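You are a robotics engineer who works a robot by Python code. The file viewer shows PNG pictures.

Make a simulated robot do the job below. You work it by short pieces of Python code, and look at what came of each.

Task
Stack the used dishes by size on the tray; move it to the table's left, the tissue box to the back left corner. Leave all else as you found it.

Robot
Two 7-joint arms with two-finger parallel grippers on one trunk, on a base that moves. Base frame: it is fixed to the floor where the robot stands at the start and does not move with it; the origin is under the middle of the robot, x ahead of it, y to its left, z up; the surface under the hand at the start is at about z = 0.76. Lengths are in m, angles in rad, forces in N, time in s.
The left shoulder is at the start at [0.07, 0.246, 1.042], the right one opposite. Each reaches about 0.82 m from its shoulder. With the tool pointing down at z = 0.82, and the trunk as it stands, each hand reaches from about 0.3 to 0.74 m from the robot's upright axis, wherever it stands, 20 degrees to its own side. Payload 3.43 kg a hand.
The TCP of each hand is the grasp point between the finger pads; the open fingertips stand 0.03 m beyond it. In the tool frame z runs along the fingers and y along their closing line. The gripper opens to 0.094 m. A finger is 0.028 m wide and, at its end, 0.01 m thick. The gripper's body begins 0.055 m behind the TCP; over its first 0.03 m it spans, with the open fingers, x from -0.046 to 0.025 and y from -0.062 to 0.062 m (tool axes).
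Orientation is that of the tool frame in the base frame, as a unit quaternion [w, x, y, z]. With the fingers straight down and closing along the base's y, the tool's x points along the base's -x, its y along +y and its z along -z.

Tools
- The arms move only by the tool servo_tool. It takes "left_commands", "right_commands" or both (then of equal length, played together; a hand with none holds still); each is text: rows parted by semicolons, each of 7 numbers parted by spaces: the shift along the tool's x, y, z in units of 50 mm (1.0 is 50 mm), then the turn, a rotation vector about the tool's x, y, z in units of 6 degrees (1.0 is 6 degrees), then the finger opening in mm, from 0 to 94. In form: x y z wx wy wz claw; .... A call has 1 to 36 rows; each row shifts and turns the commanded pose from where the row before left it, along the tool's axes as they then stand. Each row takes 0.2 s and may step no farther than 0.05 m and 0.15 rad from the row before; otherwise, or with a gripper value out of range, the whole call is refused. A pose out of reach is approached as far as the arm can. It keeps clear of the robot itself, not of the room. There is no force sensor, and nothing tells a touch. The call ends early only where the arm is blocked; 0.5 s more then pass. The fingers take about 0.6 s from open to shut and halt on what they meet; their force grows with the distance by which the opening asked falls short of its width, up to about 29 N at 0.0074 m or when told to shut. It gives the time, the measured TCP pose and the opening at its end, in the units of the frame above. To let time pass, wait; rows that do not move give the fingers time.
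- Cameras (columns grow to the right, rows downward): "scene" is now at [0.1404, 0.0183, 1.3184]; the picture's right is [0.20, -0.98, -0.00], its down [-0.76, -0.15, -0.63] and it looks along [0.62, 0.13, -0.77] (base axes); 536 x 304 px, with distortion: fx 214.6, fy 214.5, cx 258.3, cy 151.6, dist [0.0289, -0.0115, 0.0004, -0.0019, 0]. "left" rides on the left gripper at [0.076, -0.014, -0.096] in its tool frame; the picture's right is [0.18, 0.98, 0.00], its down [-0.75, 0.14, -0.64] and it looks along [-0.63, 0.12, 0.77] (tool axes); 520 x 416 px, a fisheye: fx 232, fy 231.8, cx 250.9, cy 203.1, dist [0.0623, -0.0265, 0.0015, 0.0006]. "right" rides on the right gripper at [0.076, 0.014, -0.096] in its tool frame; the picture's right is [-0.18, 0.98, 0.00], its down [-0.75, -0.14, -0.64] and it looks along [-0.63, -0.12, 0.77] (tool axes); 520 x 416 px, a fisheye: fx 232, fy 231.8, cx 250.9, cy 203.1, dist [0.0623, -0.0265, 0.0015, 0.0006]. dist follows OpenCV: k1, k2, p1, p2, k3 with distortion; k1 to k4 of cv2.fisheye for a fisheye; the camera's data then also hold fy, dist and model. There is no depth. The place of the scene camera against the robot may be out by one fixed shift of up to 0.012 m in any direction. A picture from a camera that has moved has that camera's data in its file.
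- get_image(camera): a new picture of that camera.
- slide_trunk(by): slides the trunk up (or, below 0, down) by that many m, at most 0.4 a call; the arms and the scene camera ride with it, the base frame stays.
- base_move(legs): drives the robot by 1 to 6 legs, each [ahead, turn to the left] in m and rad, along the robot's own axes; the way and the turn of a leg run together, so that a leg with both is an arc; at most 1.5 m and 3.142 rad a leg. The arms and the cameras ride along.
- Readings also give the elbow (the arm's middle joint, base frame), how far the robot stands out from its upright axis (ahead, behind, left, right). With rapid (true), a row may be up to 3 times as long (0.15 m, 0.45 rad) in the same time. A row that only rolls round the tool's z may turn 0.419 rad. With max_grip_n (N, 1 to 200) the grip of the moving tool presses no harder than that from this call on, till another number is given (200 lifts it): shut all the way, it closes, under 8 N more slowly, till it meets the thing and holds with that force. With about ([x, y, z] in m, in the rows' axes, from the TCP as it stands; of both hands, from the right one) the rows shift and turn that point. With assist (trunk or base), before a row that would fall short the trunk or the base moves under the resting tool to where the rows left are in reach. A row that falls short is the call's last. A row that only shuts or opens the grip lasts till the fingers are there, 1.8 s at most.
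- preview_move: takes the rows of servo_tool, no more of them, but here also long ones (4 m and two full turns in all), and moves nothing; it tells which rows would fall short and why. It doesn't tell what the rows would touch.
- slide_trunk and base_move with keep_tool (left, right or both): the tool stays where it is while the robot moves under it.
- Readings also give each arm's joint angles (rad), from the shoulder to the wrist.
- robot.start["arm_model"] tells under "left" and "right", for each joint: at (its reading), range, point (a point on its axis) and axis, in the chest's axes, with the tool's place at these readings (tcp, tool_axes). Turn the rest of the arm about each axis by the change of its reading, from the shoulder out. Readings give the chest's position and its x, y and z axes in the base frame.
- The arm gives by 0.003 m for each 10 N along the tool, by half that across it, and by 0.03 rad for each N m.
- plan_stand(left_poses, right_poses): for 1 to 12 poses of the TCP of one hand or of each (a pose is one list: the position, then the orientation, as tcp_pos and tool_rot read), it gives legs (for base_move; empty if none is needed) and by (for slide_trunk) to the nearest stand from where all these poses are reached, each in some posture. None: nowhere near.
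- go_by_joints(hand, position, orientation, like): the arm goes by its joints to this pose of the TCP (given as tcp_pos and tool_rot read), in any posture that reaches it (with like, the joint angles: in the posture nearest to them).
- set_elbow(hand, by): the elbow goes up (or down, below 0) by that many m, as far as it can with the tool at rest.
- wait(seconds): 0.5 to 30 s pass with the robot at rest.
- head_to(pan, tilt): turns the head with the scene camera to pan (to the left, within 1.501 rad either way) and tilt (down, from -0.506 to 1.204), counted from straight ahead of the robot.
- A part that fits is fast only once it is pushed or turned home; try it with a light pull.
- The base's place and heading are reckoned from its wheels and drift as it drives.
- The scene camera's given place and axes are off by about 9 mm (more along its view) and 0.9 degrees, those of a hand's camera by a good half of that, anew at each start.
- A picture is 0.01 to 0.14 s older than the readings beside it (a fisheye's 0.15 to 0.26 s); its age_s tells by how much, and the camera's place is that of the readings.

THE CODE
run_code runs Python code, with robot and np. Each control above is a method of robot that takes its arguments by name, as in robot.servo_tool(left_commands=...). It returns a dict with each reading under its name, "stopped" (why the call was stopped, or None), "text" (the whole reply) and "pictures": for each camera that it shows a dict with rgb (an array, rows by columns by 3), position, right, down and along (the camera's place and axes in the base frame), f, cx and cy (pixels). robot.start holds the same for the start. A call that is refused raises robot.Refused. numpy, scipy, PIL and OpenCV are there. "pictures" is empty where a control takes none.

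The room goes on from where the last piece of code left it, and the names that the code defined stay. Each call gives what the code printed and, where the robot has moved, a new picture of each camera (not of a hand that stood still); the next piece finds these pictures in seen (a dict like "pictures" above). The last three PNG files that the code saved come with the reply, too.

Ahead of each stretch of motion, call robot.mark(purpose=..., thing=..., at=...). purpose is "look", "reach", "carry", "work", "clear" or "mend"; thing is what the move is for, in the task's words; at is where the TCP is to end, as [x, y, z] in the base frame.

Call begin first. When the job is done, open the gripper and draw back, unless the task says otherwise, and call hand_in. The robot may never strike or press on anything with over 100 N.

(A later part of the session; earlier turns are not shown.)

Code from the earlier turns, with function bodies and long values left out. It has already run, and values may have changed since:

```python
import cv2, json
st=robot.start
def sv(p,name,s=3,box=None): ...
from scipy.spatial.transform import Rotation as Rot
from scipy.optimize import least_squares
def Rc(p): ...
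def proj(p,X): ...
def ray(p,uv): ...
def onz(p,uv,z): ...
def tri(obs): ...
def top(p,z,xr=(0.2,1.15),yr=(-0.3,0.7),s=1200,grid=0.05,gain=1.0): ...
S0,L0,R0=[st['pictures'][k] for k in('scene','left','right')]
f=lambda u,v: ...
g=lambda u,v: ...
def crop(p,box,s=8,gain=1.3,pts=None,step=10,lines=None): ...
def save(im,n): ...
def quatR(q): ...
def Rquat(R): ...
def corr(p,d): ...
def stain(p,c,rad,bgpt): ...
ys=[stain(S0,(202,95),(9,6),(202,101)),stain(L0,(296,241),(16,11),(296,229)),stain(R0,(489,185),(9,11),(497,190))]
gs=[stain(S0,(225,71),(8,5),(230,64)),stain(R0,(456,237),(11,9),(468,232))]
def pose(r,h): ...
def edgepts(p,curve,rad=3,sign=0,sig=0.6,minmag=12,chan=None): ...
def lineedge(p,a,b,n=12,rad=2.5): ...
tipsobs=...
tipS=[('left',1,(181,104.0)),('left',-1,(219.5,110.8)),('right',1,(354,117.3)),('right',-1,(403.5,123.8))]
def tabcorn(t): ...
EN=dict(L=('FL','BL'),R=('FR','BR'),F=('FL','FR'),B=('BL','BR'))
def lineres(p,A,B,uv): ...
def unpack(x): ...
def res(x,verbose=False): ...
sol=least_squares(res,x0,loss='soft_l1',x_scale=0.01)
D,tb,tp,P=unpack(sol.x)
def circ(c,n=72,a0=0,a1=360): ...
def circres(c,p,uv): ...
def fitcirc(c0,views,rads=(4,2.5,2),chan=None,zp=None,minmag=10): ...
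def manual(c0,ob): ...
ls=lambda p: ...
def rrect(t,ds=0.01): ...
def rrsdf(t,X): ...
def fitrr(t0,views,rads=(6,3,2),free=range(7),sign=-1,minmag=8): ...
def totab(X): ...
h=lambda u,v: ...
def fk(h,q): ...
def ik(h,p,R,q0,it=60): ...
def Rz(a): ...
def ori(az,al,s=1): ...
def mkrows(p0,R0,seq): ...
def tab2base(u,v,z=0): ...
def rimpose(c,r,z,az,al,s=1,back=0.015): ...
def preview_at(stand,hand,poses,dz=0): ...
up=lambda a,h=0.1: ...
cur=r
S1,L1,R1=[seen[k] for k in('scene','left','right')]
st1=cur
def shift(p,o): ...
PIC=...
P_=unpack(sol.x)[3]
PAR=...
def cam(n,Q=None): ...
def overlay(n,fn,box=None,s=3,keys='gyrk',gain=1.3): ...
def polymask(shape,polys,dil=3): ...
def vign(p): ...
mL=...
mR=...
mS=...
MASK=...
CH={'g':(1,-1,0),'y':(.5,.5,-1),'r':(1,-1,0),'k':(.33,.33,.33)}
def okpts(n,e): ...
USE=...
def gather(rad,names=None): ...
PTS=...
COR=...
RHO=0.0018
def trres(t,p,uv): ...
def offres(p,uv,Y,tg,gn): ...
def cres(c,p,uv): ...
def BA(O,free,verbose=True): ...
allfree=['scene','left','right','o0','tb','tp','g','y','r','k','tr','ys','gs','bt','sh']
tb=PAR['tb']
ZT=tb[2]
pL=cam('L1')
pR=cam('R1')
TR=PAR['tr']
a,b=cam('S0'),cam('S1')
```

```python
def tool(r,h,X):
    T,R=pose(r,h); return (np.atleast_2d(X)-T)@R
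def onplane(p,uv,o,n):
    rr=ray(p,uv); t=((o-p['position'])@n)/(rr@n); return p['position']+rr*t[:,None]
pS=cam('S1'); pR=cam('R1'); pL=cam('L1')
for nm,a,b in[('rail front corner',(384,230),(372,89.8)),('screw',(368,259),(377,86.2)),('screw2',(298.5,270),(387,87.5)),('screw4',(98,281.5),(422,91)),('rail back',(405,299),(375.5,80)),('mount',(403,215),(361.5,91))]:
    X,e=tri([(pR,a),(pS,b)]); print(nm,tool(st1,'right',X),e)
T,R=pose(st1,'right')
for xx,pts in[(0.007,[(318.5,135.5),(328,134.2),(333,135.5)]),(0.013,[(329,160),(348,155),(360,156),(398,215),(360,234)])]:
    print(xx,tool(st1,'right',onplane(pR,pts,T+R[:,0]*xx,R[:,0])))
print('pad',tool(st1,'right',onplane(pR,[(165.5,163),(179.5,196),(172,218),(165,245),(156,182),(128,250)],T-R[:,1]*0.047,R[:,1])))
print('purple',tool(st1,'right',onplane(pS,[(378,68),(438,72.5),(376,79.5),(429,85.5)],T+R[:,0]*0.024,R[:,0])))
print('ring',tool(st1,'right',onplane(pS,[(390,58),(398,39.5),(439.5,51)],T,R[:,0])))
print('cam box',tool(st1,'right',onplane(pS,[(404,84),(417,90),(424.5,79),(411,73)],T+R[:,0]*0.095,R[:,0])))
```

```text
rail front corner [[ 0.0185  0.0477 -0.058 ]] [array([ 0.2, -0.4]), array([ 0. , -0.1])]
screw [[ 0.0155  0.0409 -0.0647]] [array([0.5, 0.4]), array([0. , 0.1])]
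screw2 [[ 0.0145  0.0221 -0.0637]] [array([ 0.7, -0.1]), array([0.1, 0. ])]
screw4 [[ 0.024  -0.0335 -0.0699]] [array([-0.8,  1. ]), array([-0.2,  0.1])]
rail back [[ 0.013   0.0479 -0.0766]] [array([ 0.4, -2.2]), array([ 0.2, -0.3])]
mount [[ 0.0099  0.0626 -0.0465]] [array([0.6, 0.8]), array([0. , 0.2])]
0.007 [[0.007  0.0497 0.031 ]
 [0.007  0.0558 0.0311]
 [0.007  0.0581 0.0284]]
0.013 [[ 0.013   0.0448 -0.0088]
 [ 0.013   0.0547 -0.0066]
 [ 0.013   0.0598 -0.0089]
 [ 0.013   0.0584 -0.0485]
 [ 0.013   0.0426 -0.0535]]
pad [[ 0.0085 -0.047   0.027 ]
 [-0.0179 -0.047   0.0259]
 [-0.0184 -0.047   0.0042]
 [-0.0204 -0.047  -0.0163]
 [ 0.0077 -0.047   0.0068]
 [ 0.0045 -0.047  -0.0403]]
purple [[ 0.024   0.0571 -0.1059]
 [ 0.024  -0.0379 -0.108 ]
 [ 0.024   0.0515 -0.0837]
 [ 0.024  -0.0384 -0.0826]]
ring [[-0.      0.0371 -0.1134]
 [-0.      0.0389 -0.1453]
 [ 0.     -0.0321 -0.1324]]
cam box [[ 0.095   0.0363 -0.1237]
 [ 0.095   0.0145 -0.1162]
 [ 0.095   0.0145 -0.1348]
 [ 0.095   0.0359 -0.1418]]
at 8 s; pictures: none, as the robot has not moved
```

```python
tipsobs=[('left',L0,'left',(181,144),-1,1),('left',L0,'left',(333,170.3),1,1),('left',L0,'left',(318.5,202),1,-1),
         ('right',R0,'right',(165.5,163),-1,1),('right',R0,'right',(179.5,196),-1,-1),('right',R0,'right',(318.3,135.5),1,1)]
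tipS=[('left',1,(180.8,104.3)),('left',-1,(219.3,110.5)),('right',1,(353.8,117.5)),('right',-1,(403.2,124))]
PRI=[]
def BA(O,free,verbose=True):
    sizes=[len(PAR[k]) for k in free]; x0=np.concatenate([PAR[k] for k in free])
    def un(x):
        Q=dict(PAR)
        for k,v in zip(free,np.split(x,np.cumsum(sizes)[:-1])): Q[k]=v
        return Q
    def fn(x,vb=False):
        Q=un(x); cs={n:cam(n,Q) for n in PIC}; C=tabcorn(Q['tb']); r=[]; nm=[]
        for n,ty,k,e in O:
            p=cs[n]
            v=cres(Q[k],p,e) if ty=='c' else trres(Q[k],p,e) if ty=='t' else lineres(p,C[EN[k][0]],C[EN[k][1]],e)
            r.append(v/((0.9 if ty=='t' else 0.6)*max(1,0.003*p['f']/np.linalg.norm(Q[k][:3]-p['position'])/2.5 if ty!='e' else 1))); nm.append((n,k))
        for n,k,uv in PTS: r.append((proj(cs[n],Q[k])-uv)/(0.3 if k[1]=='s' else 0.6)); nm.append((n,k))
        for n,k,uv in COR: r.append((proj(cs[n],C[k])-uv)/0.6); nm.append((n,k))
        for c,p,h,uv,s,sx in tipsobs:
            T,R=pose(st,h); r.append((proj(corr(p,Q[c]),T+R@[sx*Q['tp'][0],s*0.047,Q['tp'][1]])-uv)/1.0); nm.append(('tip',h))
        for h,s,uv in tipS:
            T,R=pose(st,h); r.append((proj(corr(S0,Q['scene']),T+R@[Q['tp'][0],s*0.051,Q['tp'][1]])-uv)/1.0); nm.append(('tipS',h))
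        pr=[Q['scene']/np.r_[.006,.006,.008,[.012]*3],Q['left']/np.r_[[.004]*3,[.008]*3],Q['right']/np.r_[[.004]*3,[.008]*3],(Q['tp']-[0.012,0.03])/[.003,.001],[(Q['tb'][2]-0.76)/0.006],Q['o0']/0.01]
        if vb: print(' | '.join('%s %s %.1f'%(*a,np.median(np.abs(b))) for a,b in zip(nm,r)))
        v=np.concatenate(r); v=np.sign(v)*np.sqrt(2.25*np.log1p(v*v/2.25))
        return np.concatenate([v]+pr)
    s=least_squares(fn,x0,x_scale=0.01,max_nfev=30); PAR.update(un(s.x))
    if verbose:
        fn(s.x,True); sd=un(np.sqrt(np.diag(np.linalg.pinv(s.jac.T@s.jac))))
        for k in free: print(k,PAR[k],'+-',sd[k])
BA(gather(2.5),allfree,False); BA(gather(2.5),allfree)
tb=PAR['tb']; ZT=tb[2]
pS=cam('S1'); pR=cam('R1'); pL=cam('L1')
for nm,a,b in[('rail front corner',(384,230),(372,89.8)),('screw',(368,259),(377,86.2)),('screw2',(298.5,270),(387,87.5)),('screw4',(98,281.5),(422,91)),('rail back',(405,299),(375.5,80)),('mount',(403,215),(361.5,91))]:
    X,e=tri([(pR,a),(pS,b)]); print(nm,tool(st1,'right',X),e)
T,R=pose(st1,'right')
print(tool(st1,'right',onplane(pR,[(318.5,135.5),(328,134.2),(333,135.5),(329,160),(348,155),(360,156),(398,215),(360,234)],T+R[:,0]*0.013,R[:,0])))
print('purple',tool(st1,'right',onplane(pS,[(378,68),(438,72.5),(376,79.5),(429,85.5)],T+R[:,0]*0.025,R[:,0])))
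```

```text
S0 g 0.2 | S0 y 0.6 | S0 r 0.1 | S0 k 0.4 | S0 L 0.1 | S0 R 0.4 | S0 B 0.1 | S0 tr 0.2 | L0 y 0.2 | L0 r 0.2 | L0 k 0.3 | L0 L 0.1 | L0 F 0.1 | L0 tr 0.1 | R0 g 0.4 | R0 y 0.5 | R0 R 0.3 | R0 tr 0.3 | S1 g 0.2 | S1 y 0.2 | S1 r 0.2 | S1 k 0.4 | S1 L 0.2 | S1 R 0.1 | S1 B 0.2 | S1 tr 0.2 | L1 g 0.2 | L1 y 0.1 | L1 r 0.1 | L1 L 0.2 | L1 tr 0.2 | R1 g 0.3 | R1 y 0.3 | R1 R 0.3 | R1 tr 0.1 | S0 ys 0.4 | L0 ys 0.3 | R0 ys 0.3 | S0 gs 2.1 | R0 gs 0.2 | S0 bt 0.2 | R0 bt 0.1 | S1 bt 0.0 | L1 bt 0.1 | S0 sh 0.3 | L0 sh 0.8 | L1 sh 0.4 | S1 ys 0.2 | L1 ys 0.5 | R1 ys 0.7 | S1 gs 0.3 | L1 gs 0.3 | R1 gs 0.8 | S0 FL 0.5 | L0 FL 0.5 | S0 FR 0.4 | S0 BL 0.4 | R0 BL 0.9 | tip left 0.2 | tip left 0.1 | tip left 0.2 | tip right 0.1 | tip right 0.3 | tip right 0.7 | tipS left 0.3 | tipS left 0.9 | tipS right 1.1 | tipS right 0.6
scene [ 0.0068  0.0091 -0.0099 -0.0186 -0.0092 -0.0004] +- [0.0012 0.0011 0.0012 0.0012 0.0016 0.0014]
left [-0.0032 -0.0046  0.0038 -0.0049  0.0012 -0.006 ] +- [0.0005 0.0007 0.0011 0.0015 0.0017 0.0014]
right [0.0065 0.001  0.0039 0.0033 0.0021 0.0011] +- [0.0004 0.0007 0.0011 0.0016 0.0013 0.0014]
o0 [ 0.0069 -0.0059  0.0083] +- [0.0006 0.0009 0.0009]
tb [ 0.4902  0.5745  0.7617 -0.1952  0.7926  0.7951] +- [0.0009 0.0009 0.0015 0.0018 0.0025 0.0017]
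tp [0.0133 0.0295] +- [0.0003 0.0009]
g [0.9913 0.3693 0.7801 0.0972] +- [0.0012 0.0007 0.0015 0.0003]
y [0.7958 0.3939 0.7801 0.0764] +- [0.0008 0.0005 0.0014 0.0002]
r [0.6381 0.4029 0.7996 0.0605] +- [0.0007 0.0004 0.0014 0.0002]
k [0.5121 0.3925 0.8061 0.0446] +- [0.0007 0.0007 0.0016 0.0002]
tr [0.616  0.0708 0.7795 0.6036 0.208  0.1513 0.0419] +- [0.0006 0.0006 0.0014 0.0026 0.0005 0.0004 0.0015]
ys [0.8058 0.3967 0.7652] +- [0.001  0.0006 0.0016]
gs [0.9946 0.3562 0.7652] +- [0.0015 0.0008 0.0017]
bt [0.9616 0.1109 1.0328] +- [0.0016 0.001  0.0014]
sh [ 0.9203 -0.1299  0.8797] +- [0.0025 0.0024 0.0022]
rail front corner [[ 0.0236  0.0483 -0.0562]] [array([ 0.2, -0.6]), array([ 0. , -0.1])]
screw [[ 0.0207  0.0415 -0.0629]] [array([0.5, 0.3]), array([0. , 0.1])]
screw2 [[ 0.0199  0.0228 -0.062 ]] [array([ 0.7, -0.2]), array([ 0.1, -0. ])]
screw4 [[ 0.0285 -0.0332 -0.0676]] [array([-0.8,  0.9]), array([-0.2,  0.1])]
rail back [[ 0.0182  0.0485 -0.0747]] [array([ 0.4, -2.2]), array([ 0.2, -0.3])]
mount [[ 0.015   0.0631 -0.0447]] [array([0.5, 0.6]), array([0. , 0.1])]
[[ 0.013   0.0499  0.0306]
 [ 0.013   0.0558  0.0307]
 [ 0.013   0.0581  0.0281]
 [ 0.013   0.0478  0.0011]
 [ 0.013   0.0586  0.0035]
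 [ 0.013   0.0642  0.0011]
 [ 0.013   0.0627 -0.0421]
 [ 0.013   0.0455 -0.0475]]
purple [[ 0.025   0.0562 -0.1017]
 [ 0.025  -0.0396 -0.1039]
 [ 0.025   0.0505 -0.0793]
 [ 0.025  -0.0401 -0.0782]]
at 8 s; pictures: none, as the robot has not moved
```

```python
from scipy.spatial.transform import Slerp, RotationSpline
from scipy.interpolate import PchipInterpolator
def path(wps,v=0.04,w=0.13,blend=0.04,n=None,vend=0.3,vstart=0.35):
    """wps: list of (p,R,claw); first is the start. Rounded corners, eased speed. Returns per-row poses."""
    Pp=np.array([a[0] for a in wps],float); Rr=Rot.from_matrix([a[1] for a in wps]); Cc=np.array([a[2] for a in wps],float)
    seg=np.array([max(np.linalg.norm(Pp[i+1]-Pp[i])/v,(Rr[i].inv()*Rr[i+1]).magnitude()/w,1e-3) for i in range(len(wps)-1)])
    s=np.r_[0,np.cumsum(seg)]; sl=Slerp(s,Rr)
    lin=lambda t:(np.array([np.interp(t,s,Pp[:,k]) for k in range(3)]),sl(np.clip(t,0,s[-1])),np.interp(t,s,Cc))
    def at(t):
        for i in range(1,len(s)-1):
            b=min(blend/v,seg[i-1]*0.5,seg[i]*0.5)
            if abs(t-s[i])<b:
                u=(t-s[i]+b)/(2*b); A,M,B=lin(s[i]-b),lin(s[i]),lin(s[i]+b)
                r1=Slerp([0,1],Rot.concatenate([A[1],M[1]]))(u); r2=Slerp([0,1],Rot.concatenate([M[1],B[1]]))(u)
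                return (1-u)**2*A[0]+2*u*(1-u)*M[0]+u*u*B[0],Slerp([0,1],Rot.concatenate([r1,r2]))(u),lin(t)[2]
        return lin(t)
    N=n or 1
    while True:
        k=np.arange(N); sp=np.minimum(1,np.minimum(vstart+0.35*k,vend+0.25*(N-1-k)))
        if n or sp.sum()>=s[-1]: break
        N+=1
    ts=np.cumsum(sp)/sp.sum()*s[-1]
    return [(a[0],a[1].as_matrix(),float(a[2])) for a in map(at,ts)]
CLAW={'left':94.,'right':94.}
def now(h): return (*pose(cur,h),CLAW[h])
def prev(**seqs):
    print(robot.preview_move(**{h+'_commands':mkrows(*pose(cur,h),s) for h,s in seqs.items()})['text'])
LOG=[]
def go(left=None,right=None,**kw):
    global cur
    seqs={h:s for h,s in(('left',left),('right',right)) if s is not None}
    r=robot.servo_tool(**{h+'_commands':mkrows(*pose(cur,h),s) for h,s in seqs.items()},**kw); cur=r; LOG.append(r)
    for h,s in seqs.items():
        CLAW[h]=s[-1][2]; T,R=pose(r,h)
        print(h,len(s),'rows; at',T,'err mm',np.round((T-s[-1][0])*1000,1),'deg %.1f'%np.degrees(Rot.from_matrix(R.T@s[-1][1]).magnitude()),'open',r[h+'_opening'],'q',r[h+'_joint angles'],'elbow',r[h+'_elbow'])
    print('stopped:',r['stopped'],'chest',r['chest position'],'t',r['clock'])
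    return r
def mark(p,t,at): robot.mark(purpose=p,thing=t,at=[float(x) for x in at])
def lowgrip(c,rt,zt,az,al,w,s=1):
    """pose with the lower/outer finger's pad tip at radius rt, height zt"""
    R=ori(az,al,s); a=np.radians(az); F=np.array([c[0]-rt*np.cos(a),c[1]-rt*np.sin(a),zt])
    return F-0.0295*R[:,2]-s*w/2000*R[:,1],R,w
def off(a,d=(0,0,0),back=0,claw=None): return (a[0]+np.array(d)-back*a[1][:,2],a[1],a[2] if claw is None else claw)
AZ=-48
Gp=lowgrip(PAR['g'],0.0857,ZT+0.0097,AZ,30,20)
pre=off(Gp,back=0.04)
seq=path([now('left'),off(Gp,(0,0,0.025),back=0.07,claw=26),pre])
print(len(seq)); prev(left=seq+[Gp])
for p,R,c in seq: print(p,(p+R[:,2]*0.03+R[:,1]*(c/2000+.01))[2],round(c))
```

```text
15
every row is in reach
[0.7313 0.4218 0.9824] 0.9507160369797516 92
[0.7407 0.4263 0.9743] 0.9395812617289632 88
[0.7541 0.4327 0.9628] 0.9242629014402083 82
[0.7675 0.4392 0.9512] 0.9097008157164941 76
[0.7809 0.4457 0.9397] 0.8959487249306045 70
[0.7943 0.4521 0.9282] 0.8830408724605908 64
[0.8077 0.4586 0.9167] 0.8709916394530032 58
[0.8211 0.4651 0.9052] 0.859795559307628 52
[0.8345 0.4715 0.8936] 0.8494277284041445 46
[0.8479 0.478  0.8821] 0.8398446022558094 40
[0.8613 0.4844 0.8706] 0.830985159168018 34
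[0.8747 0.4903 0.8585] 0.822163867330463 28
[0.8855 0.4864 0.841 ] 0.8069257328604174 24
[0.893  0.4785 0.8242] 0.7912465629368827 21
[0.897  0.474  0.8148] 0.782500995183921 20
at 8 s; pictures: scene
```

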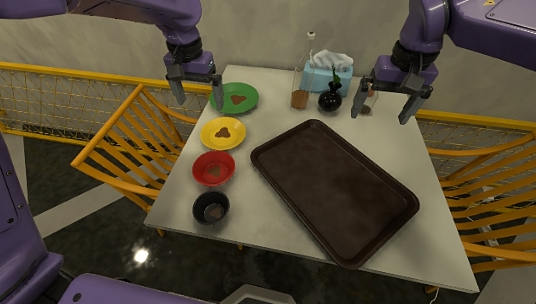

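```python
mark('reach','green plate (used dish)',Gp[0])
r=go(left=seq)
```

```text
left 15 rows; at [0.8949 0.4727 0.816 ] err mm [-2.1 -1.3  1.2] deg 0.3 open 0.02 q [1.932, 0.84, 0.539, 1.29, 0.74, -0.48, -0.225] elbow [0.5128, 0.6726, 1.0909]
stopped: None chest [0.1551, 0.2878, 1.042] t 12.2
at 12 s; pictures: scene, left
```

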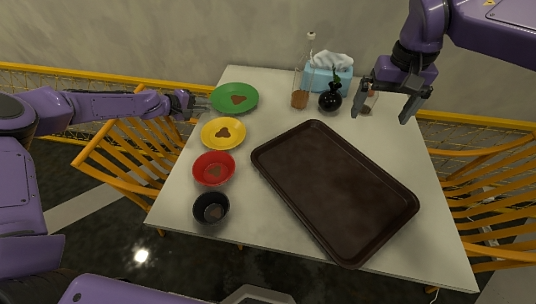

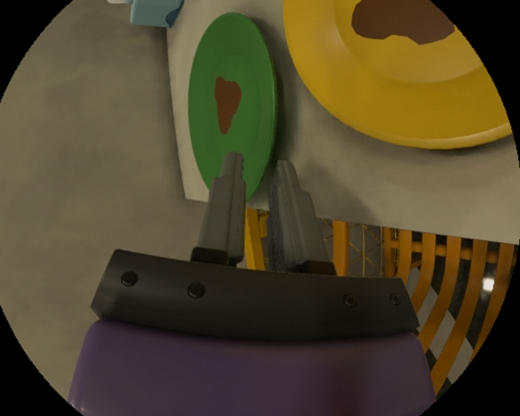

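```python
L2=seen['left']; st2=cur; PIC['L2']=('left',L2,1)
MASK['L2']=polymask((416,520),[[(228,152),(244,153),(246,262),(270,265),(270,190),(277,159),(290,161),(312,195),(335,275),(405,280),(440,415),(60,415),(110,250),(193,255),(212,185)]])|vign(L2)
USE['L2']=dict(c='gy',e='LB')
save(crop(L2,(120,0,340,280),5,1.6),'b.png')
overlay('L2','a.png')
O=gather(2.5,[n for n in USE if n!='L2'])
BA(O+gather(5,['L2']),allfree,False); BA(O+gather(2.5,['L2']),allfree)
overlay('L2','c.png')
```

```text
S0 g 0.2 | S0 y 0.6 | S0 r 0.2 | S0 k 0.3 | S0 L 0.1 | S0 R 0.4 | S0 B 0.1 | S0 tr 0.2 | L0 y 0.2 | L0 r 0.2 | L0 k 0.3 | L0 L 0.4 | L0 F 0.1 | L0 tr 0.1 | R0 g 0.4 | R0 y 0.4 | R0 R 0.3 | R0 tr 0.4 | S1 g 0.1 | S1 y 0.2 | S1 r 0.2 | S1 k 0.4 | S1 L 0.2 | S1 R 0.2 | S1 B 0.2 | S1 tr 0.2 | L1 g 0.4 | L1 y 0.2 | L1 r 0.1 | L1 L 0.2 | L1 tr 0.2 | R1 g 0.3 | R1 y 0.4 | R1 R 0.2 | R1 tr 0.2 | L2 g 0.4 | L2 y 0.4 | L2 L 0.3 | L2 B 0.2 | S0 ys 0.4 | L0 ys 0.3 | R0 ys 0.2 | S0 gs 2.1 | R0 gs 0.2 | S0 bt 0.2 | R0 bt 0.3 | S1 bt 0.1 | L1 bt 0.4 | S0 sh 0.2 | L0 sh 0.8 | L1 sh 0.5 | S1 ys 0.2 | L1 ys 0.5 | R1 ys 0.8 | S1 gs 0.3 | L1 gs 0.3 | R1 gs 0.8 | S0 FL 0.5 | L0 FL 0.3 | S0 FR 0.4 | S0 BL 0.4 | R0 BL 0.7 | tip left 0.7 | tip left 1.1 | tip left 1.2 | tip right 0.3 | tip right 0.4 | tip right 1.0 | tipS left 0.6 | tipS left 1.0 | tipS right 0.9 | tipS right 0.5
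scene [ 0.0058  0.0088 -0.0092 -0.0184 -0.0068  0.0015] +- [0.0011 0.0009 0.0008 0.0011 0.0013 0.0012]
left [-0.0033 -0.0037  0.0044 -0.0045 -0.0021 -0.005 ] +- [0.0004 0.0004 0.0008 0.001  0.0009 0.0012]
right [ 0.0066  0.0012  0.0041  0.0034 -0.0006  0.0029] +- [0.0004 0.0005 0.0007 0.0016 0.0011 0.001 ]
o0 [ 0.0063 -0.0052  0.0079] +- [0.0005 0.0008 0.0009]
tb [ 0.4919  0.5741  0.762  -0.1985  0.7925  0.7944] +- [0.0006 0.0007 0.0008 0.0012 0.0022 0.0012]
tp [0.013  0.0291] +- [0.0004 0.0006]
g [0.9928 0.3676 0.7795 0.097 ] +- [0.0009 0.0003 0.0007 0.0002]
y [0.7966 0.3927 0.78   0.0763] +- [0.0007 0.0003 0.0008 0.0001]
r [0.639  0.4024 0.7996 0.0605] +- [0.0006 0.0004 0.0009 0.0001]
k [0.5131 0.3923 0.8062 0.0446] +- [0.0006 0.0007 0.0012 0.0002]
tr [0.6161 0.0703 0.7797 0.6    0.2078 0.1513 0.0418] +- [0.0007 0.0005 0.0009 0.0022 0.0004 0.0003 0.0015]
ys [0.8069 0.3957 0.7649] +- [0.0009 0.0004 0.001 ]
gs [0.9957 0.3546 0.7649] +- [0.0013 0.0006 0.0011]
bt [0.9619 0.1097 1.0329] +- [0.0015 0.001  0.0009]
sh [ 0.9195 -0.131   0.8804] +- [0.0024 0.0023 0.0018]
at 12 s; pictures: b.png, a.png, c.png
```

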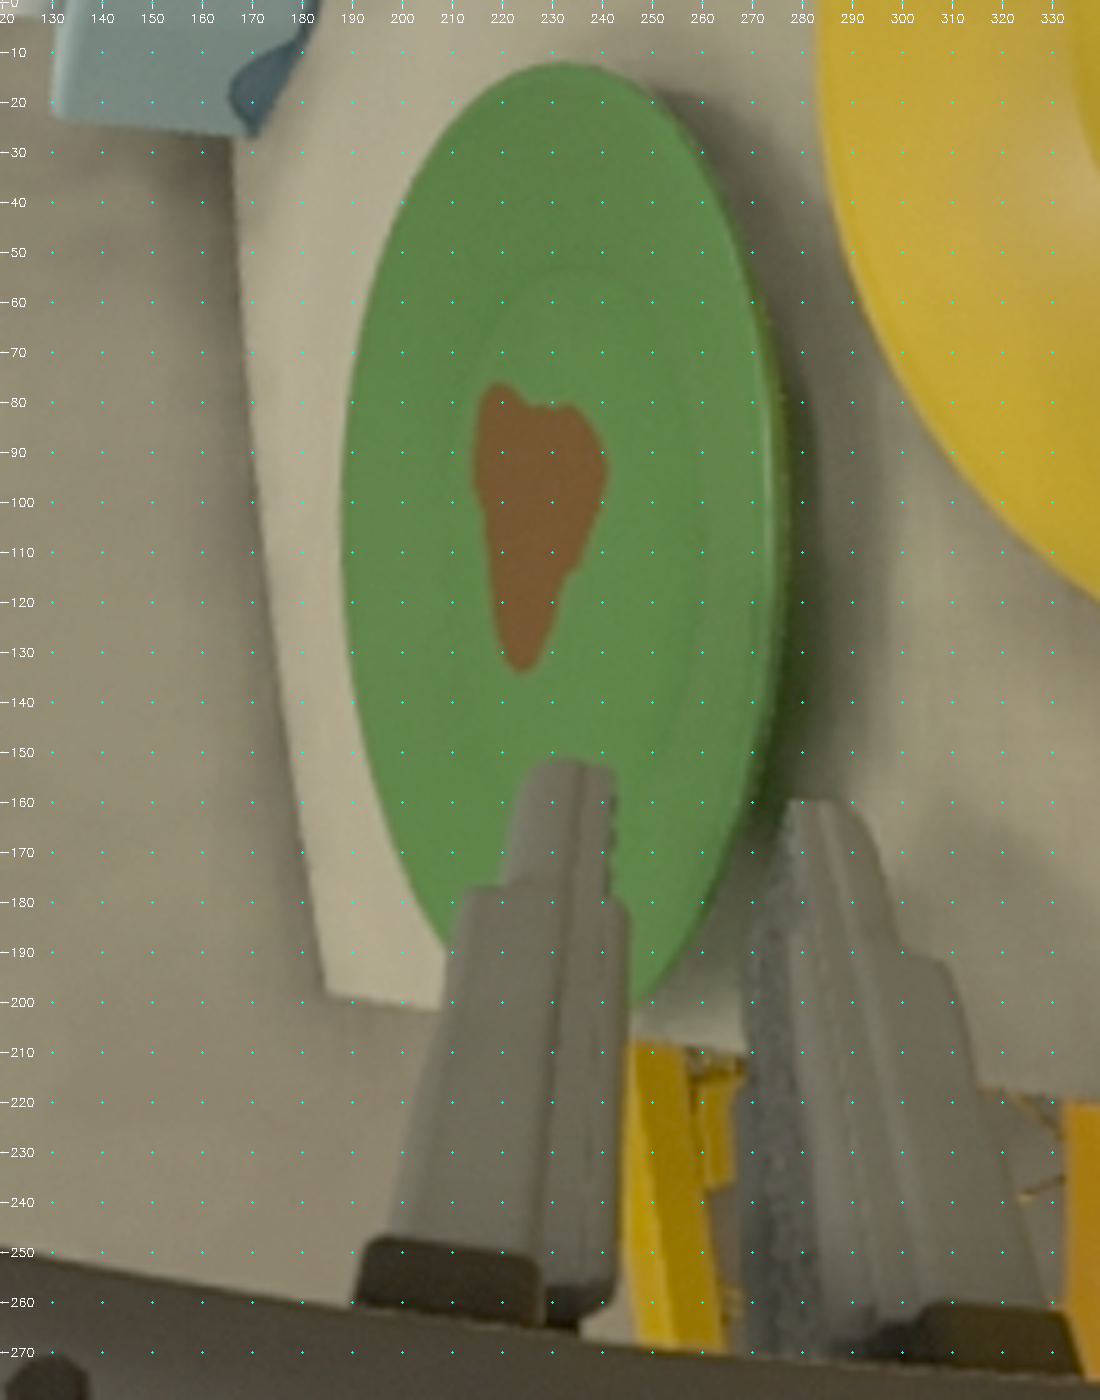

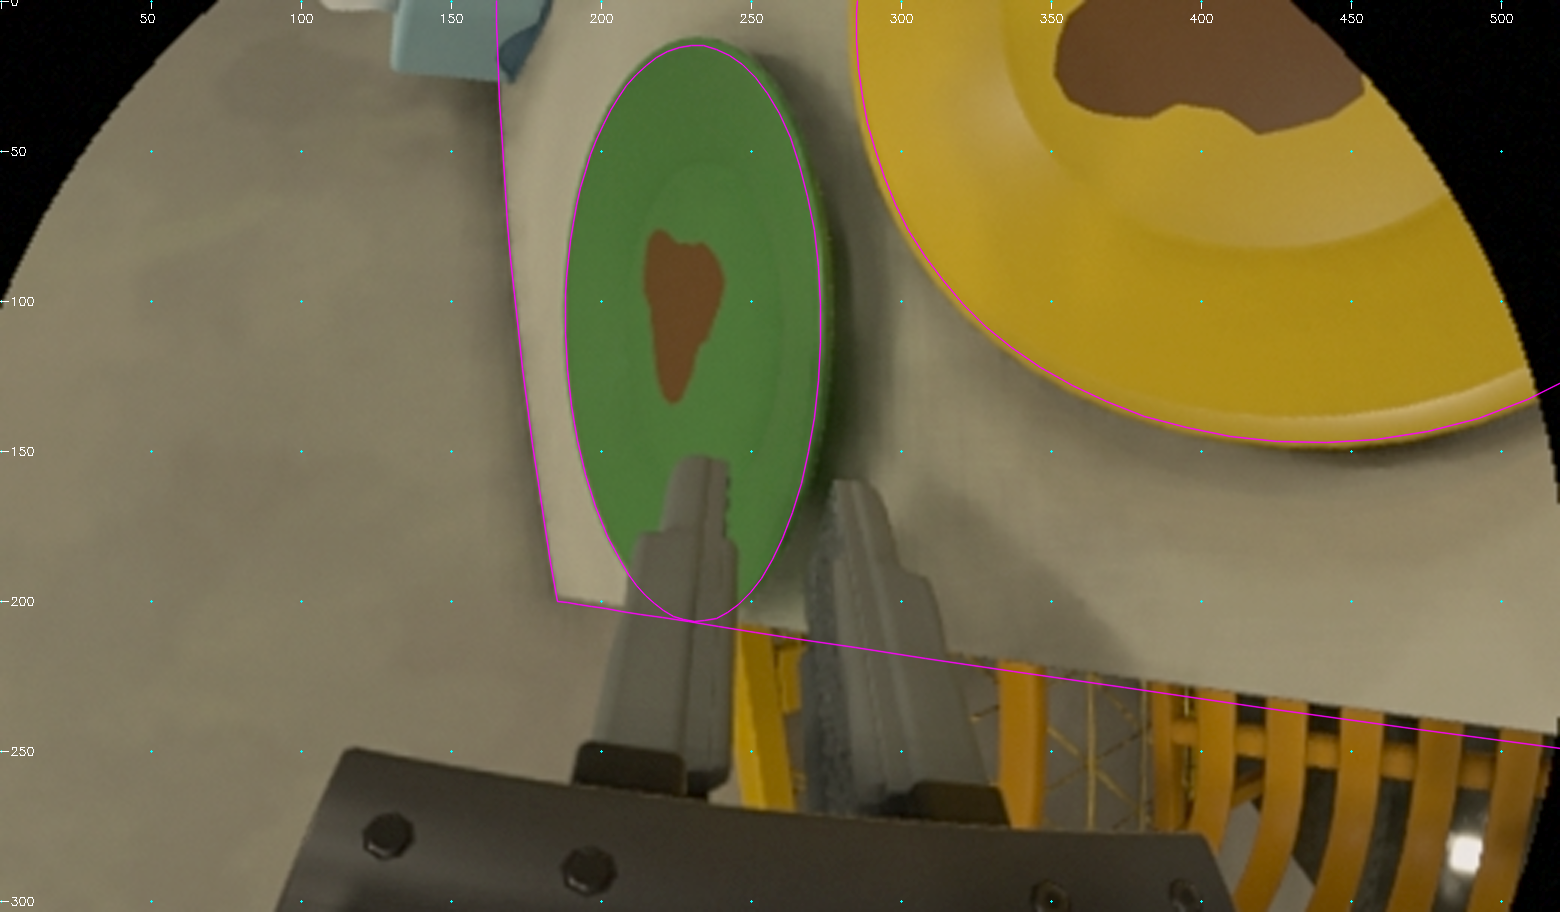

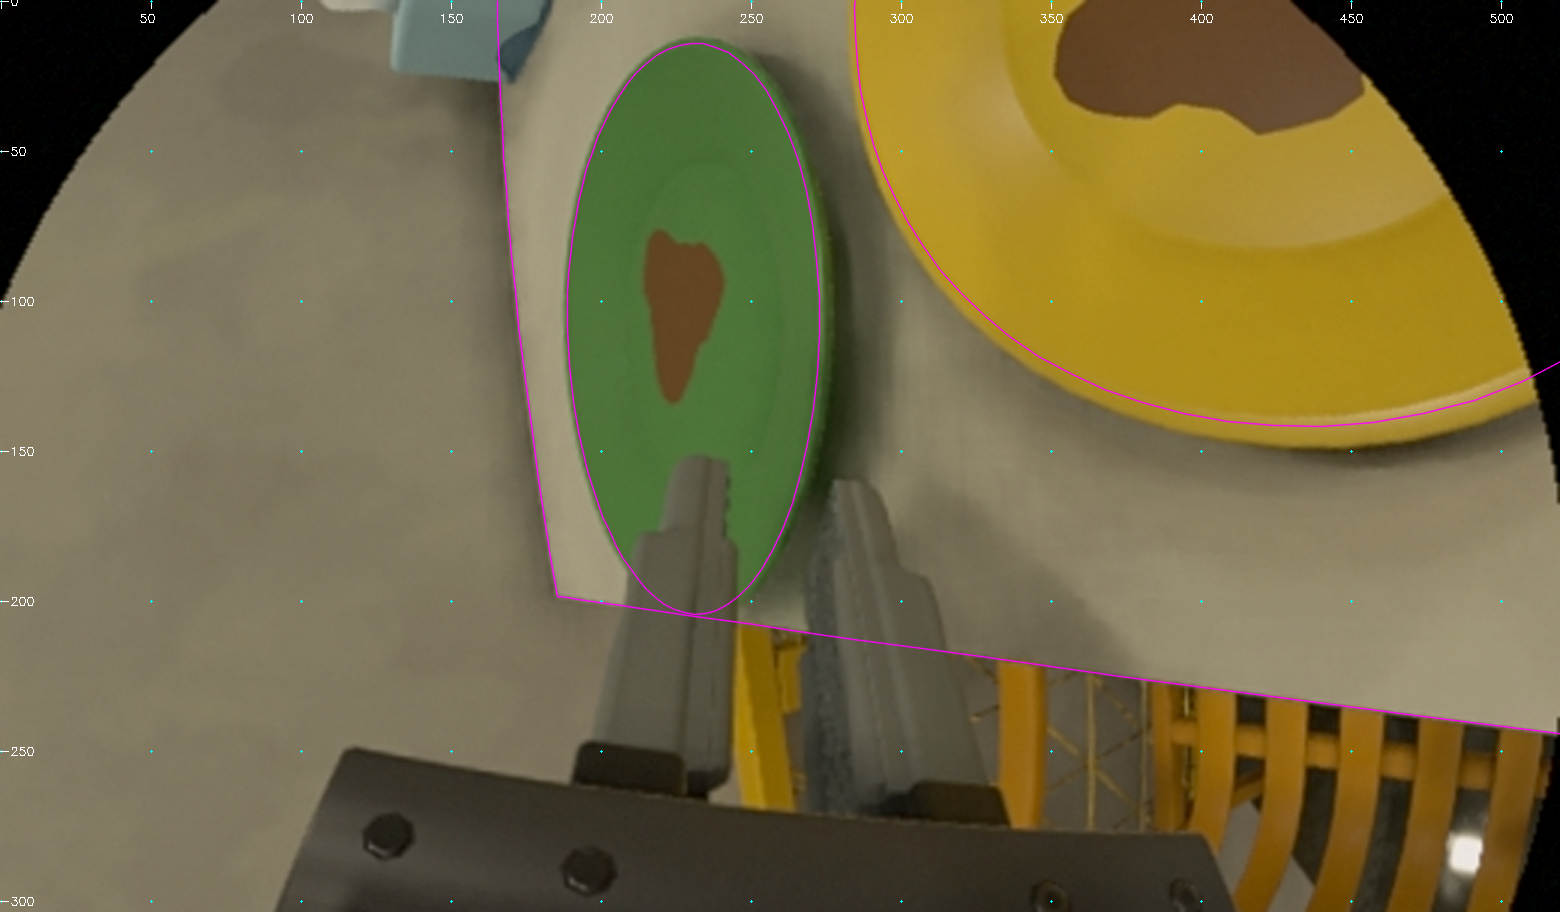

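```python
tb=PAR['tb']; ZT=tb[2]
Gp=lowgrip(PAR['g'],0.0845,ZT+0.0095,AZ,30,20)
mid=lowgrip(PAR['g'],0.104,ZT+0.0155,AZ,30,20)
seq=path([now('left'),mid,Gp],v=0.014,blend=0.008)
mark('reach','green plate (used dish)',Gp[0])
r=go(left=seq)
```

```text
left 6 rows; at [0.9241 0.4435 0.7948] err mm [ 1.6 -2.2 -0.1] deg 0.4 open 0.0199 q [1.791, 0.703, 0.607, 1.11, 0.782, -0.492, -0.197] elbow [0.539, 0.6362, 1.0723]
stopped: None chest [0.1551, 0.2879, 1.042] t 13.9
at 14 s; pictures: scene, left
```

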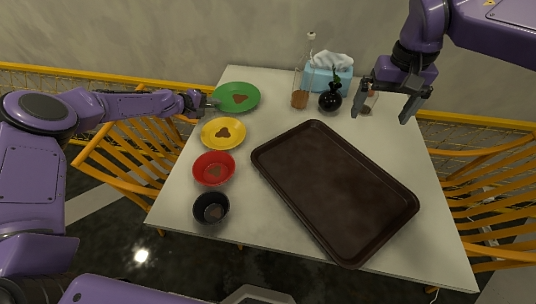

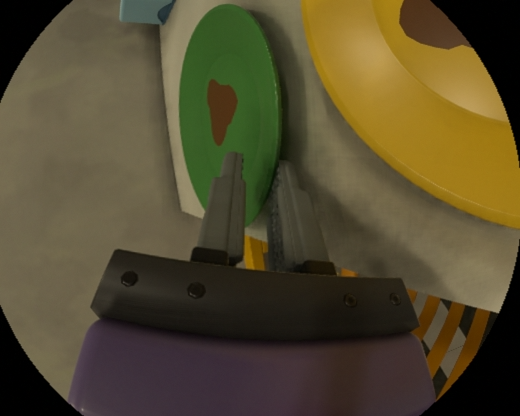

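```python
def cc(h): return corr(seen[h],PAR[h])
def circ3(c,n=72,a0=0,a1=355):
    a=np.radians(np.linspace(a0,a1,n)); R=Rot.from_rotvec([c[4],c[5],0]).as_matrix()
    return np.array(c[:3])+(c[3]*np.c_[np.cos(a),np.sin(a),0*a])@R.T
def cres3(c,p,uv):
    R=Rot.from_rotvec([c[4],c[5],0]).as_matrix(); o=np.array(c[:3])
    q=dict(p); q['position']=R.T@(p['position']-o)
    for k in('right','down','along'): q[k]=R.T@p[k]
    return cres(np.array([0,0,0,c[3]]),q,uv)
def fit3(c0,views,chan,free=(0,1,2,4,5),rads=(8,4,2.5),minmag=4):
    c=np.array(c0,float); free=list(free)
    for rad in rads:
        ob=[]
        for p,m in views:
            e=edgepts(p,proj(p,circ3(c)),rad*(0.5 if p['model']!='fisheye' and rad>3 else 1),chan=chan,minmag=minmag); e=e[~np.isnan(e[:,0])]
            if m is not None and len(e): e=e[~m[np.round(e[:,1]).astype(int),np.round(e[:,0]).astype(int)]]
            if len(e): ob.append((p,e))
        def fn(x):
            t=c.copy(); t[free]=x; return np.concatenate([cres3(t,p,e) for p,e in ob])
        s=least_squares(fn,c[free],loss='cauchy',f_scale=0.7,x_scale=0.01); c[free]=s.x
    print('fit',c,'med %.2f'%np.median(np.abs(s.fun)),[len(e) for p,e in ob]); return c
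pL,pS=cc('left'),cc('scene')
G=fit3(np.r_[PAR['g']+[0.006,-0.006,0,0],0,0],[(pL,MASK['L2']),(pS,None)],CH['g'])
def rimtool(c,h='left',r=None):
    X=tool(r or cur,h,circ3(c,720)); i=np.argmin(X[:,2]); return X[i]
print('moved',G[:3]-PAR['g'][:3],'rim in tool',rimtool(G))
save(crop(pL,(150,0,350,280),5,1.6,lines=[proj(pL,circ3(G))]),'a.png')
save(crop(pS,(170,65,275,130),12,1.5),'b.png')
```

```text
fit [1.0008 0.3602 0.779  0.097  0.0025 0.0034] med 0.13 [54, 67]
moved [ 0.008  -0.0075 -0.0005] rim in tool [-0.0006  0.0051  0.0219]
at 14 s; pictures: a.png, b.png
```

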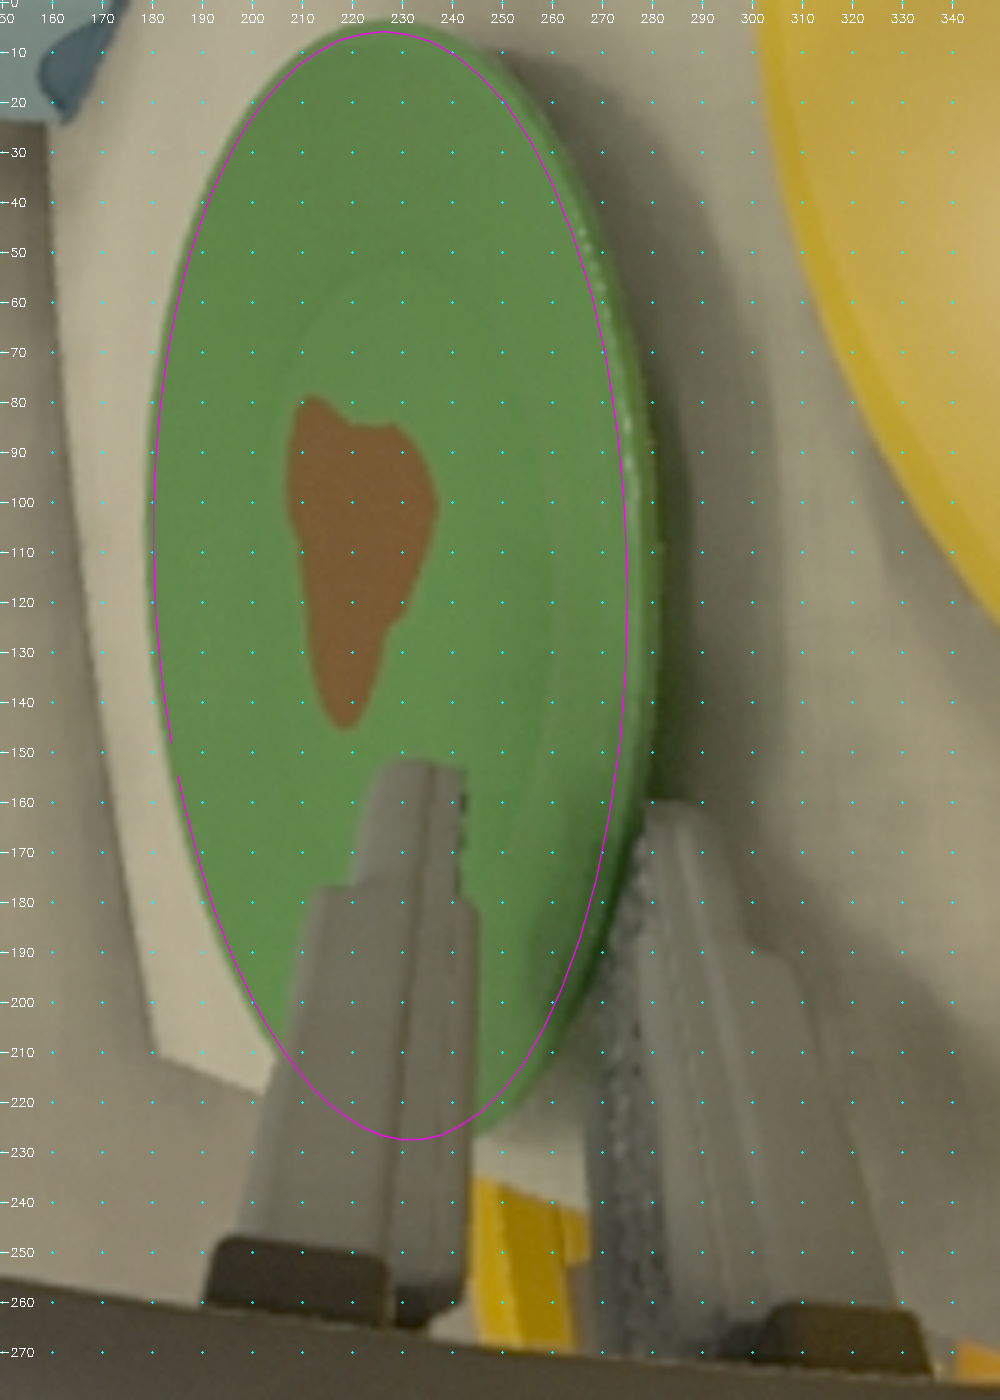

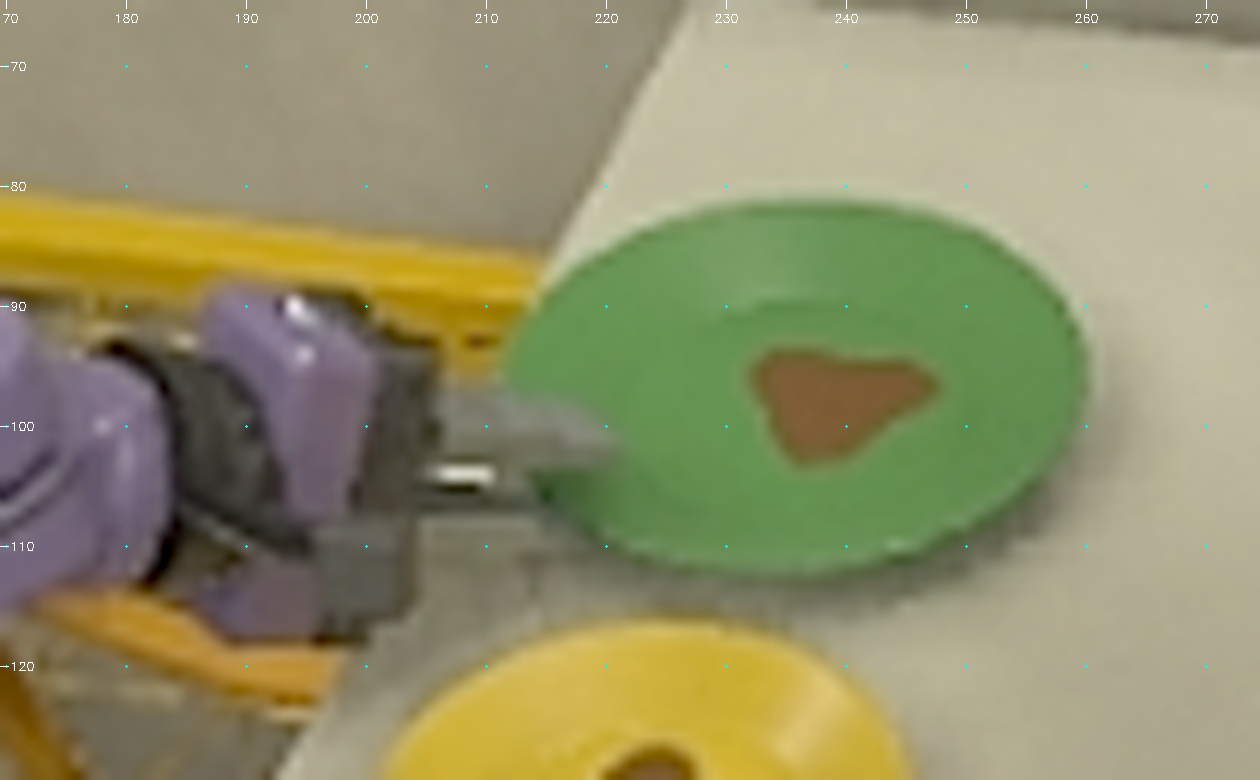

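```python
T,R=pose(cur,'left'); print('pad tip height now',(T+R@[0,0.01,0.0295])[2]-ZT)
Gp=lowgrip(G,0.0856,ZT+0.0062,AZ,25,20)
mid=lowgrip(G,0.091,ZT+0.0072,AZ,27,20)
seq=path([now('left'),mid,Gp],v=0.004,w=0.035,blend=0.002)
mark('reach','green plate (used dish)',Gp[0])
r=go(left=seq)
def look_plate(c0,k,mask):
    pL,pS=corr(robot.get_image(camera='left')['pictures']['left'],PAR['left']),corr(robot.get_image(camera='scene')['pictures']['scene'],PAR['scene'])
    c=fit3(c0,[(pL,mask),(pS,None)],CH[k]); print('moved',c[:3]-c0[:3],'rim in tool',rimtool(c))
    save(crop(pL,(150,0,350,280),5,1.6,lines=[proj(pL,circ3(c))]),'a.png'); return c
T,R=pose(cur,'left'); print('pad tip height now',(T+R@[0,0.01,0.0295])[2]-ZT)
G2=look_plate(G,'g',MASK['L2'])
```

```text
pad tip height now 0.009259273619969255
left 6 rows; at [0.9296 0.4426 0.7915] err mm [1.1 2.1 1.7] deg 0.2 open 0.0197 q [1.679, 0.744, 0.75, 1.065, 0.845, -0.529, -0.325] elbow [0.536, 0.6452, 1.0448]
stopped: None chest [0.1549, 0.2877, 1.042] t 16.1
pad tip height now 0.008008666637443929
fit [1.0011 0.361  0.7785 0.097  0.0015 0.0009] med 0.15 [52, 67]
moved [ 0.0003  0.0009 -0.0004] rim in tool [0.0011 0.0068 0.0158]
at 16 s; pictures: scene, left, a.png
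```

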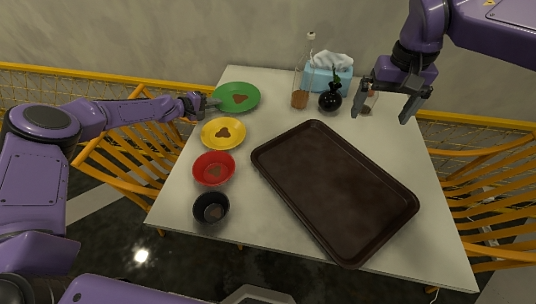

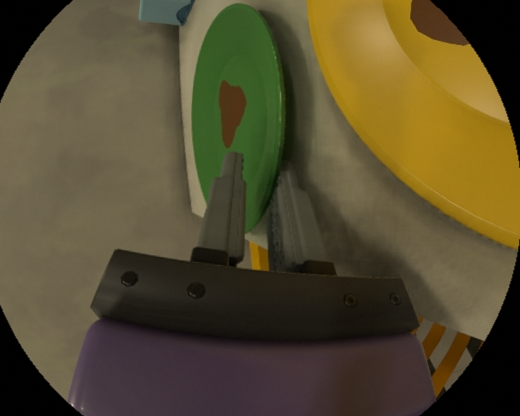

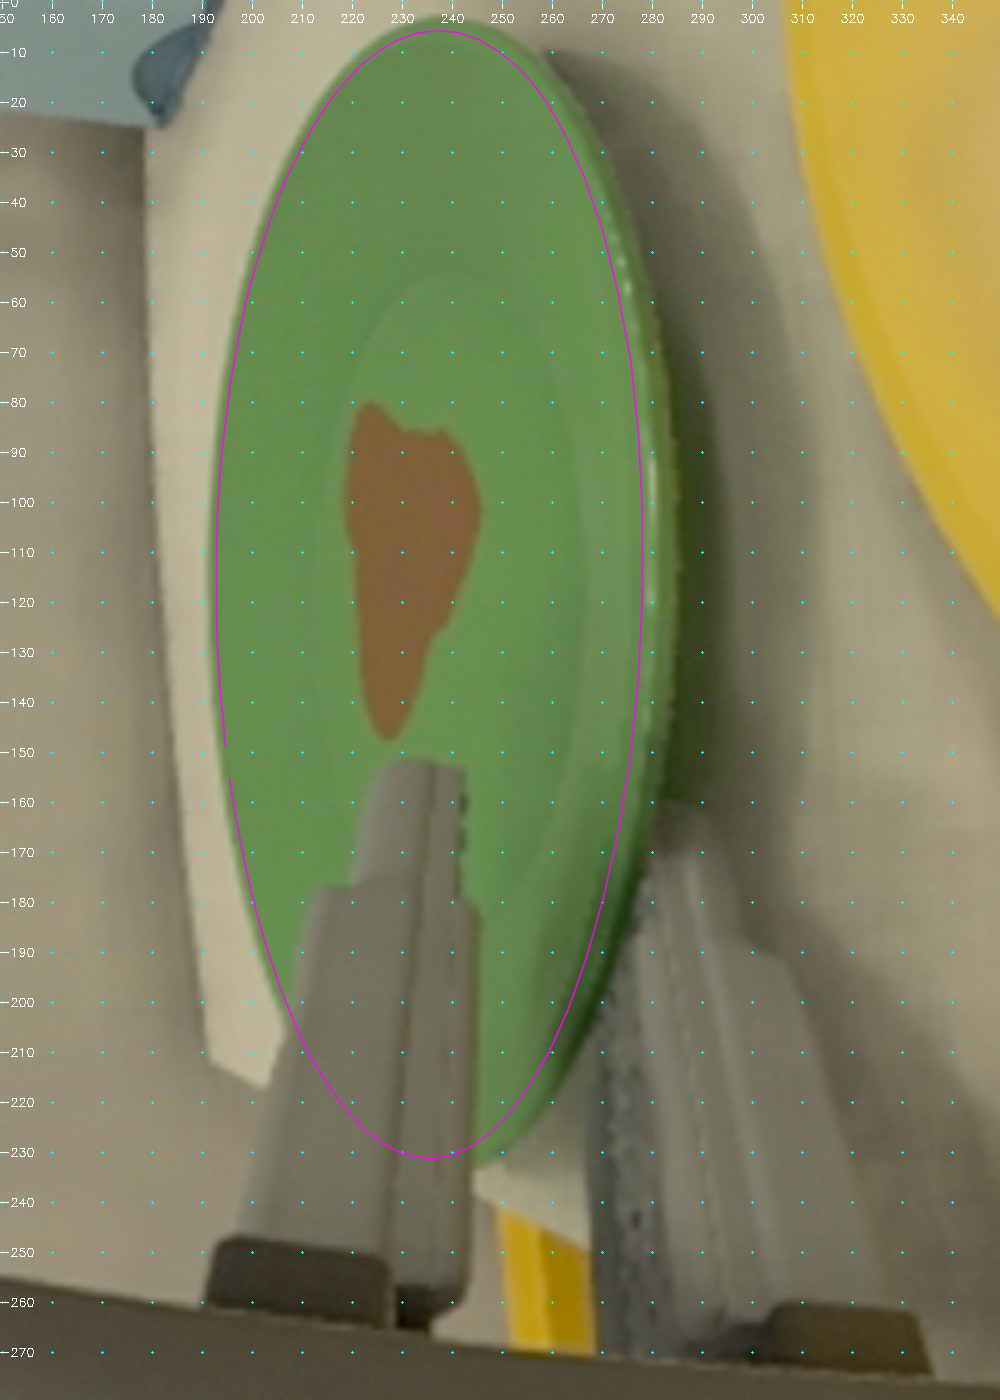

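```python
T,R=pose(cur,'left')
mark('reach','green plate (used dish)',T+R[:,1]*0.003)
r=go(left=[(T+R[:,1]*0.002,R,13),(T+R[:,1]*0.003,R,7),(T+R[:,1]*0.003,R,0)])
print(r['left_opening'])
a=now('left'); b=off(a,(-0.01,-0.003,0.04))
mark('carry','green plate (used dish)',b[0])
r=go(left=path([a,b],v=0.018))
mC=polymask((416,520),[[(236,152),(280,158),(300,195),(320,275),(405,280),(440,415),(60,415),(110,250),(205,255),(222,180)]])|vign(L2)
G3=look_plate(G2+[-0.01,-0.003,0.045,0,0,0],'g',mC)
```

```text
left 3 rows; at [0.9288 0.4435 0.7866] err mm [ 0.  -0.  -2.2] deg 0.1 open 0.0043 q [1.67, 0.744, 0.752, 1.059, 0.846, -0.532, -0.328] elbow [0.5378, 0.6447, 1.0454]
stopped: None chest [0.1553, 0.2878, 1.042] t 17.6
0.0043
left 5 rows; at [0.9167 0.4396 0.8265] err mm [-2.1 -0.9 -0.1] deg 0.2 open 0.0043 q [1.82, 0.803, 0.696, 1.215, 0.796, -0.459, -0.307] elbow [0.5248, 0.6574, 1.0736]
stopped: None chest [0.1555, 0.2878, 1.042] t 19.2
fit [0.9939 0.3556 0.8172 0.097  0.0072 0.0224] med 0.09 [48, 69]
moved [ 0.0027 -0.0024 -0.0063] rim in tool [-0.0006 -0.0005  0.0186]
at 19 s; pictures: scene, left, a.png
```

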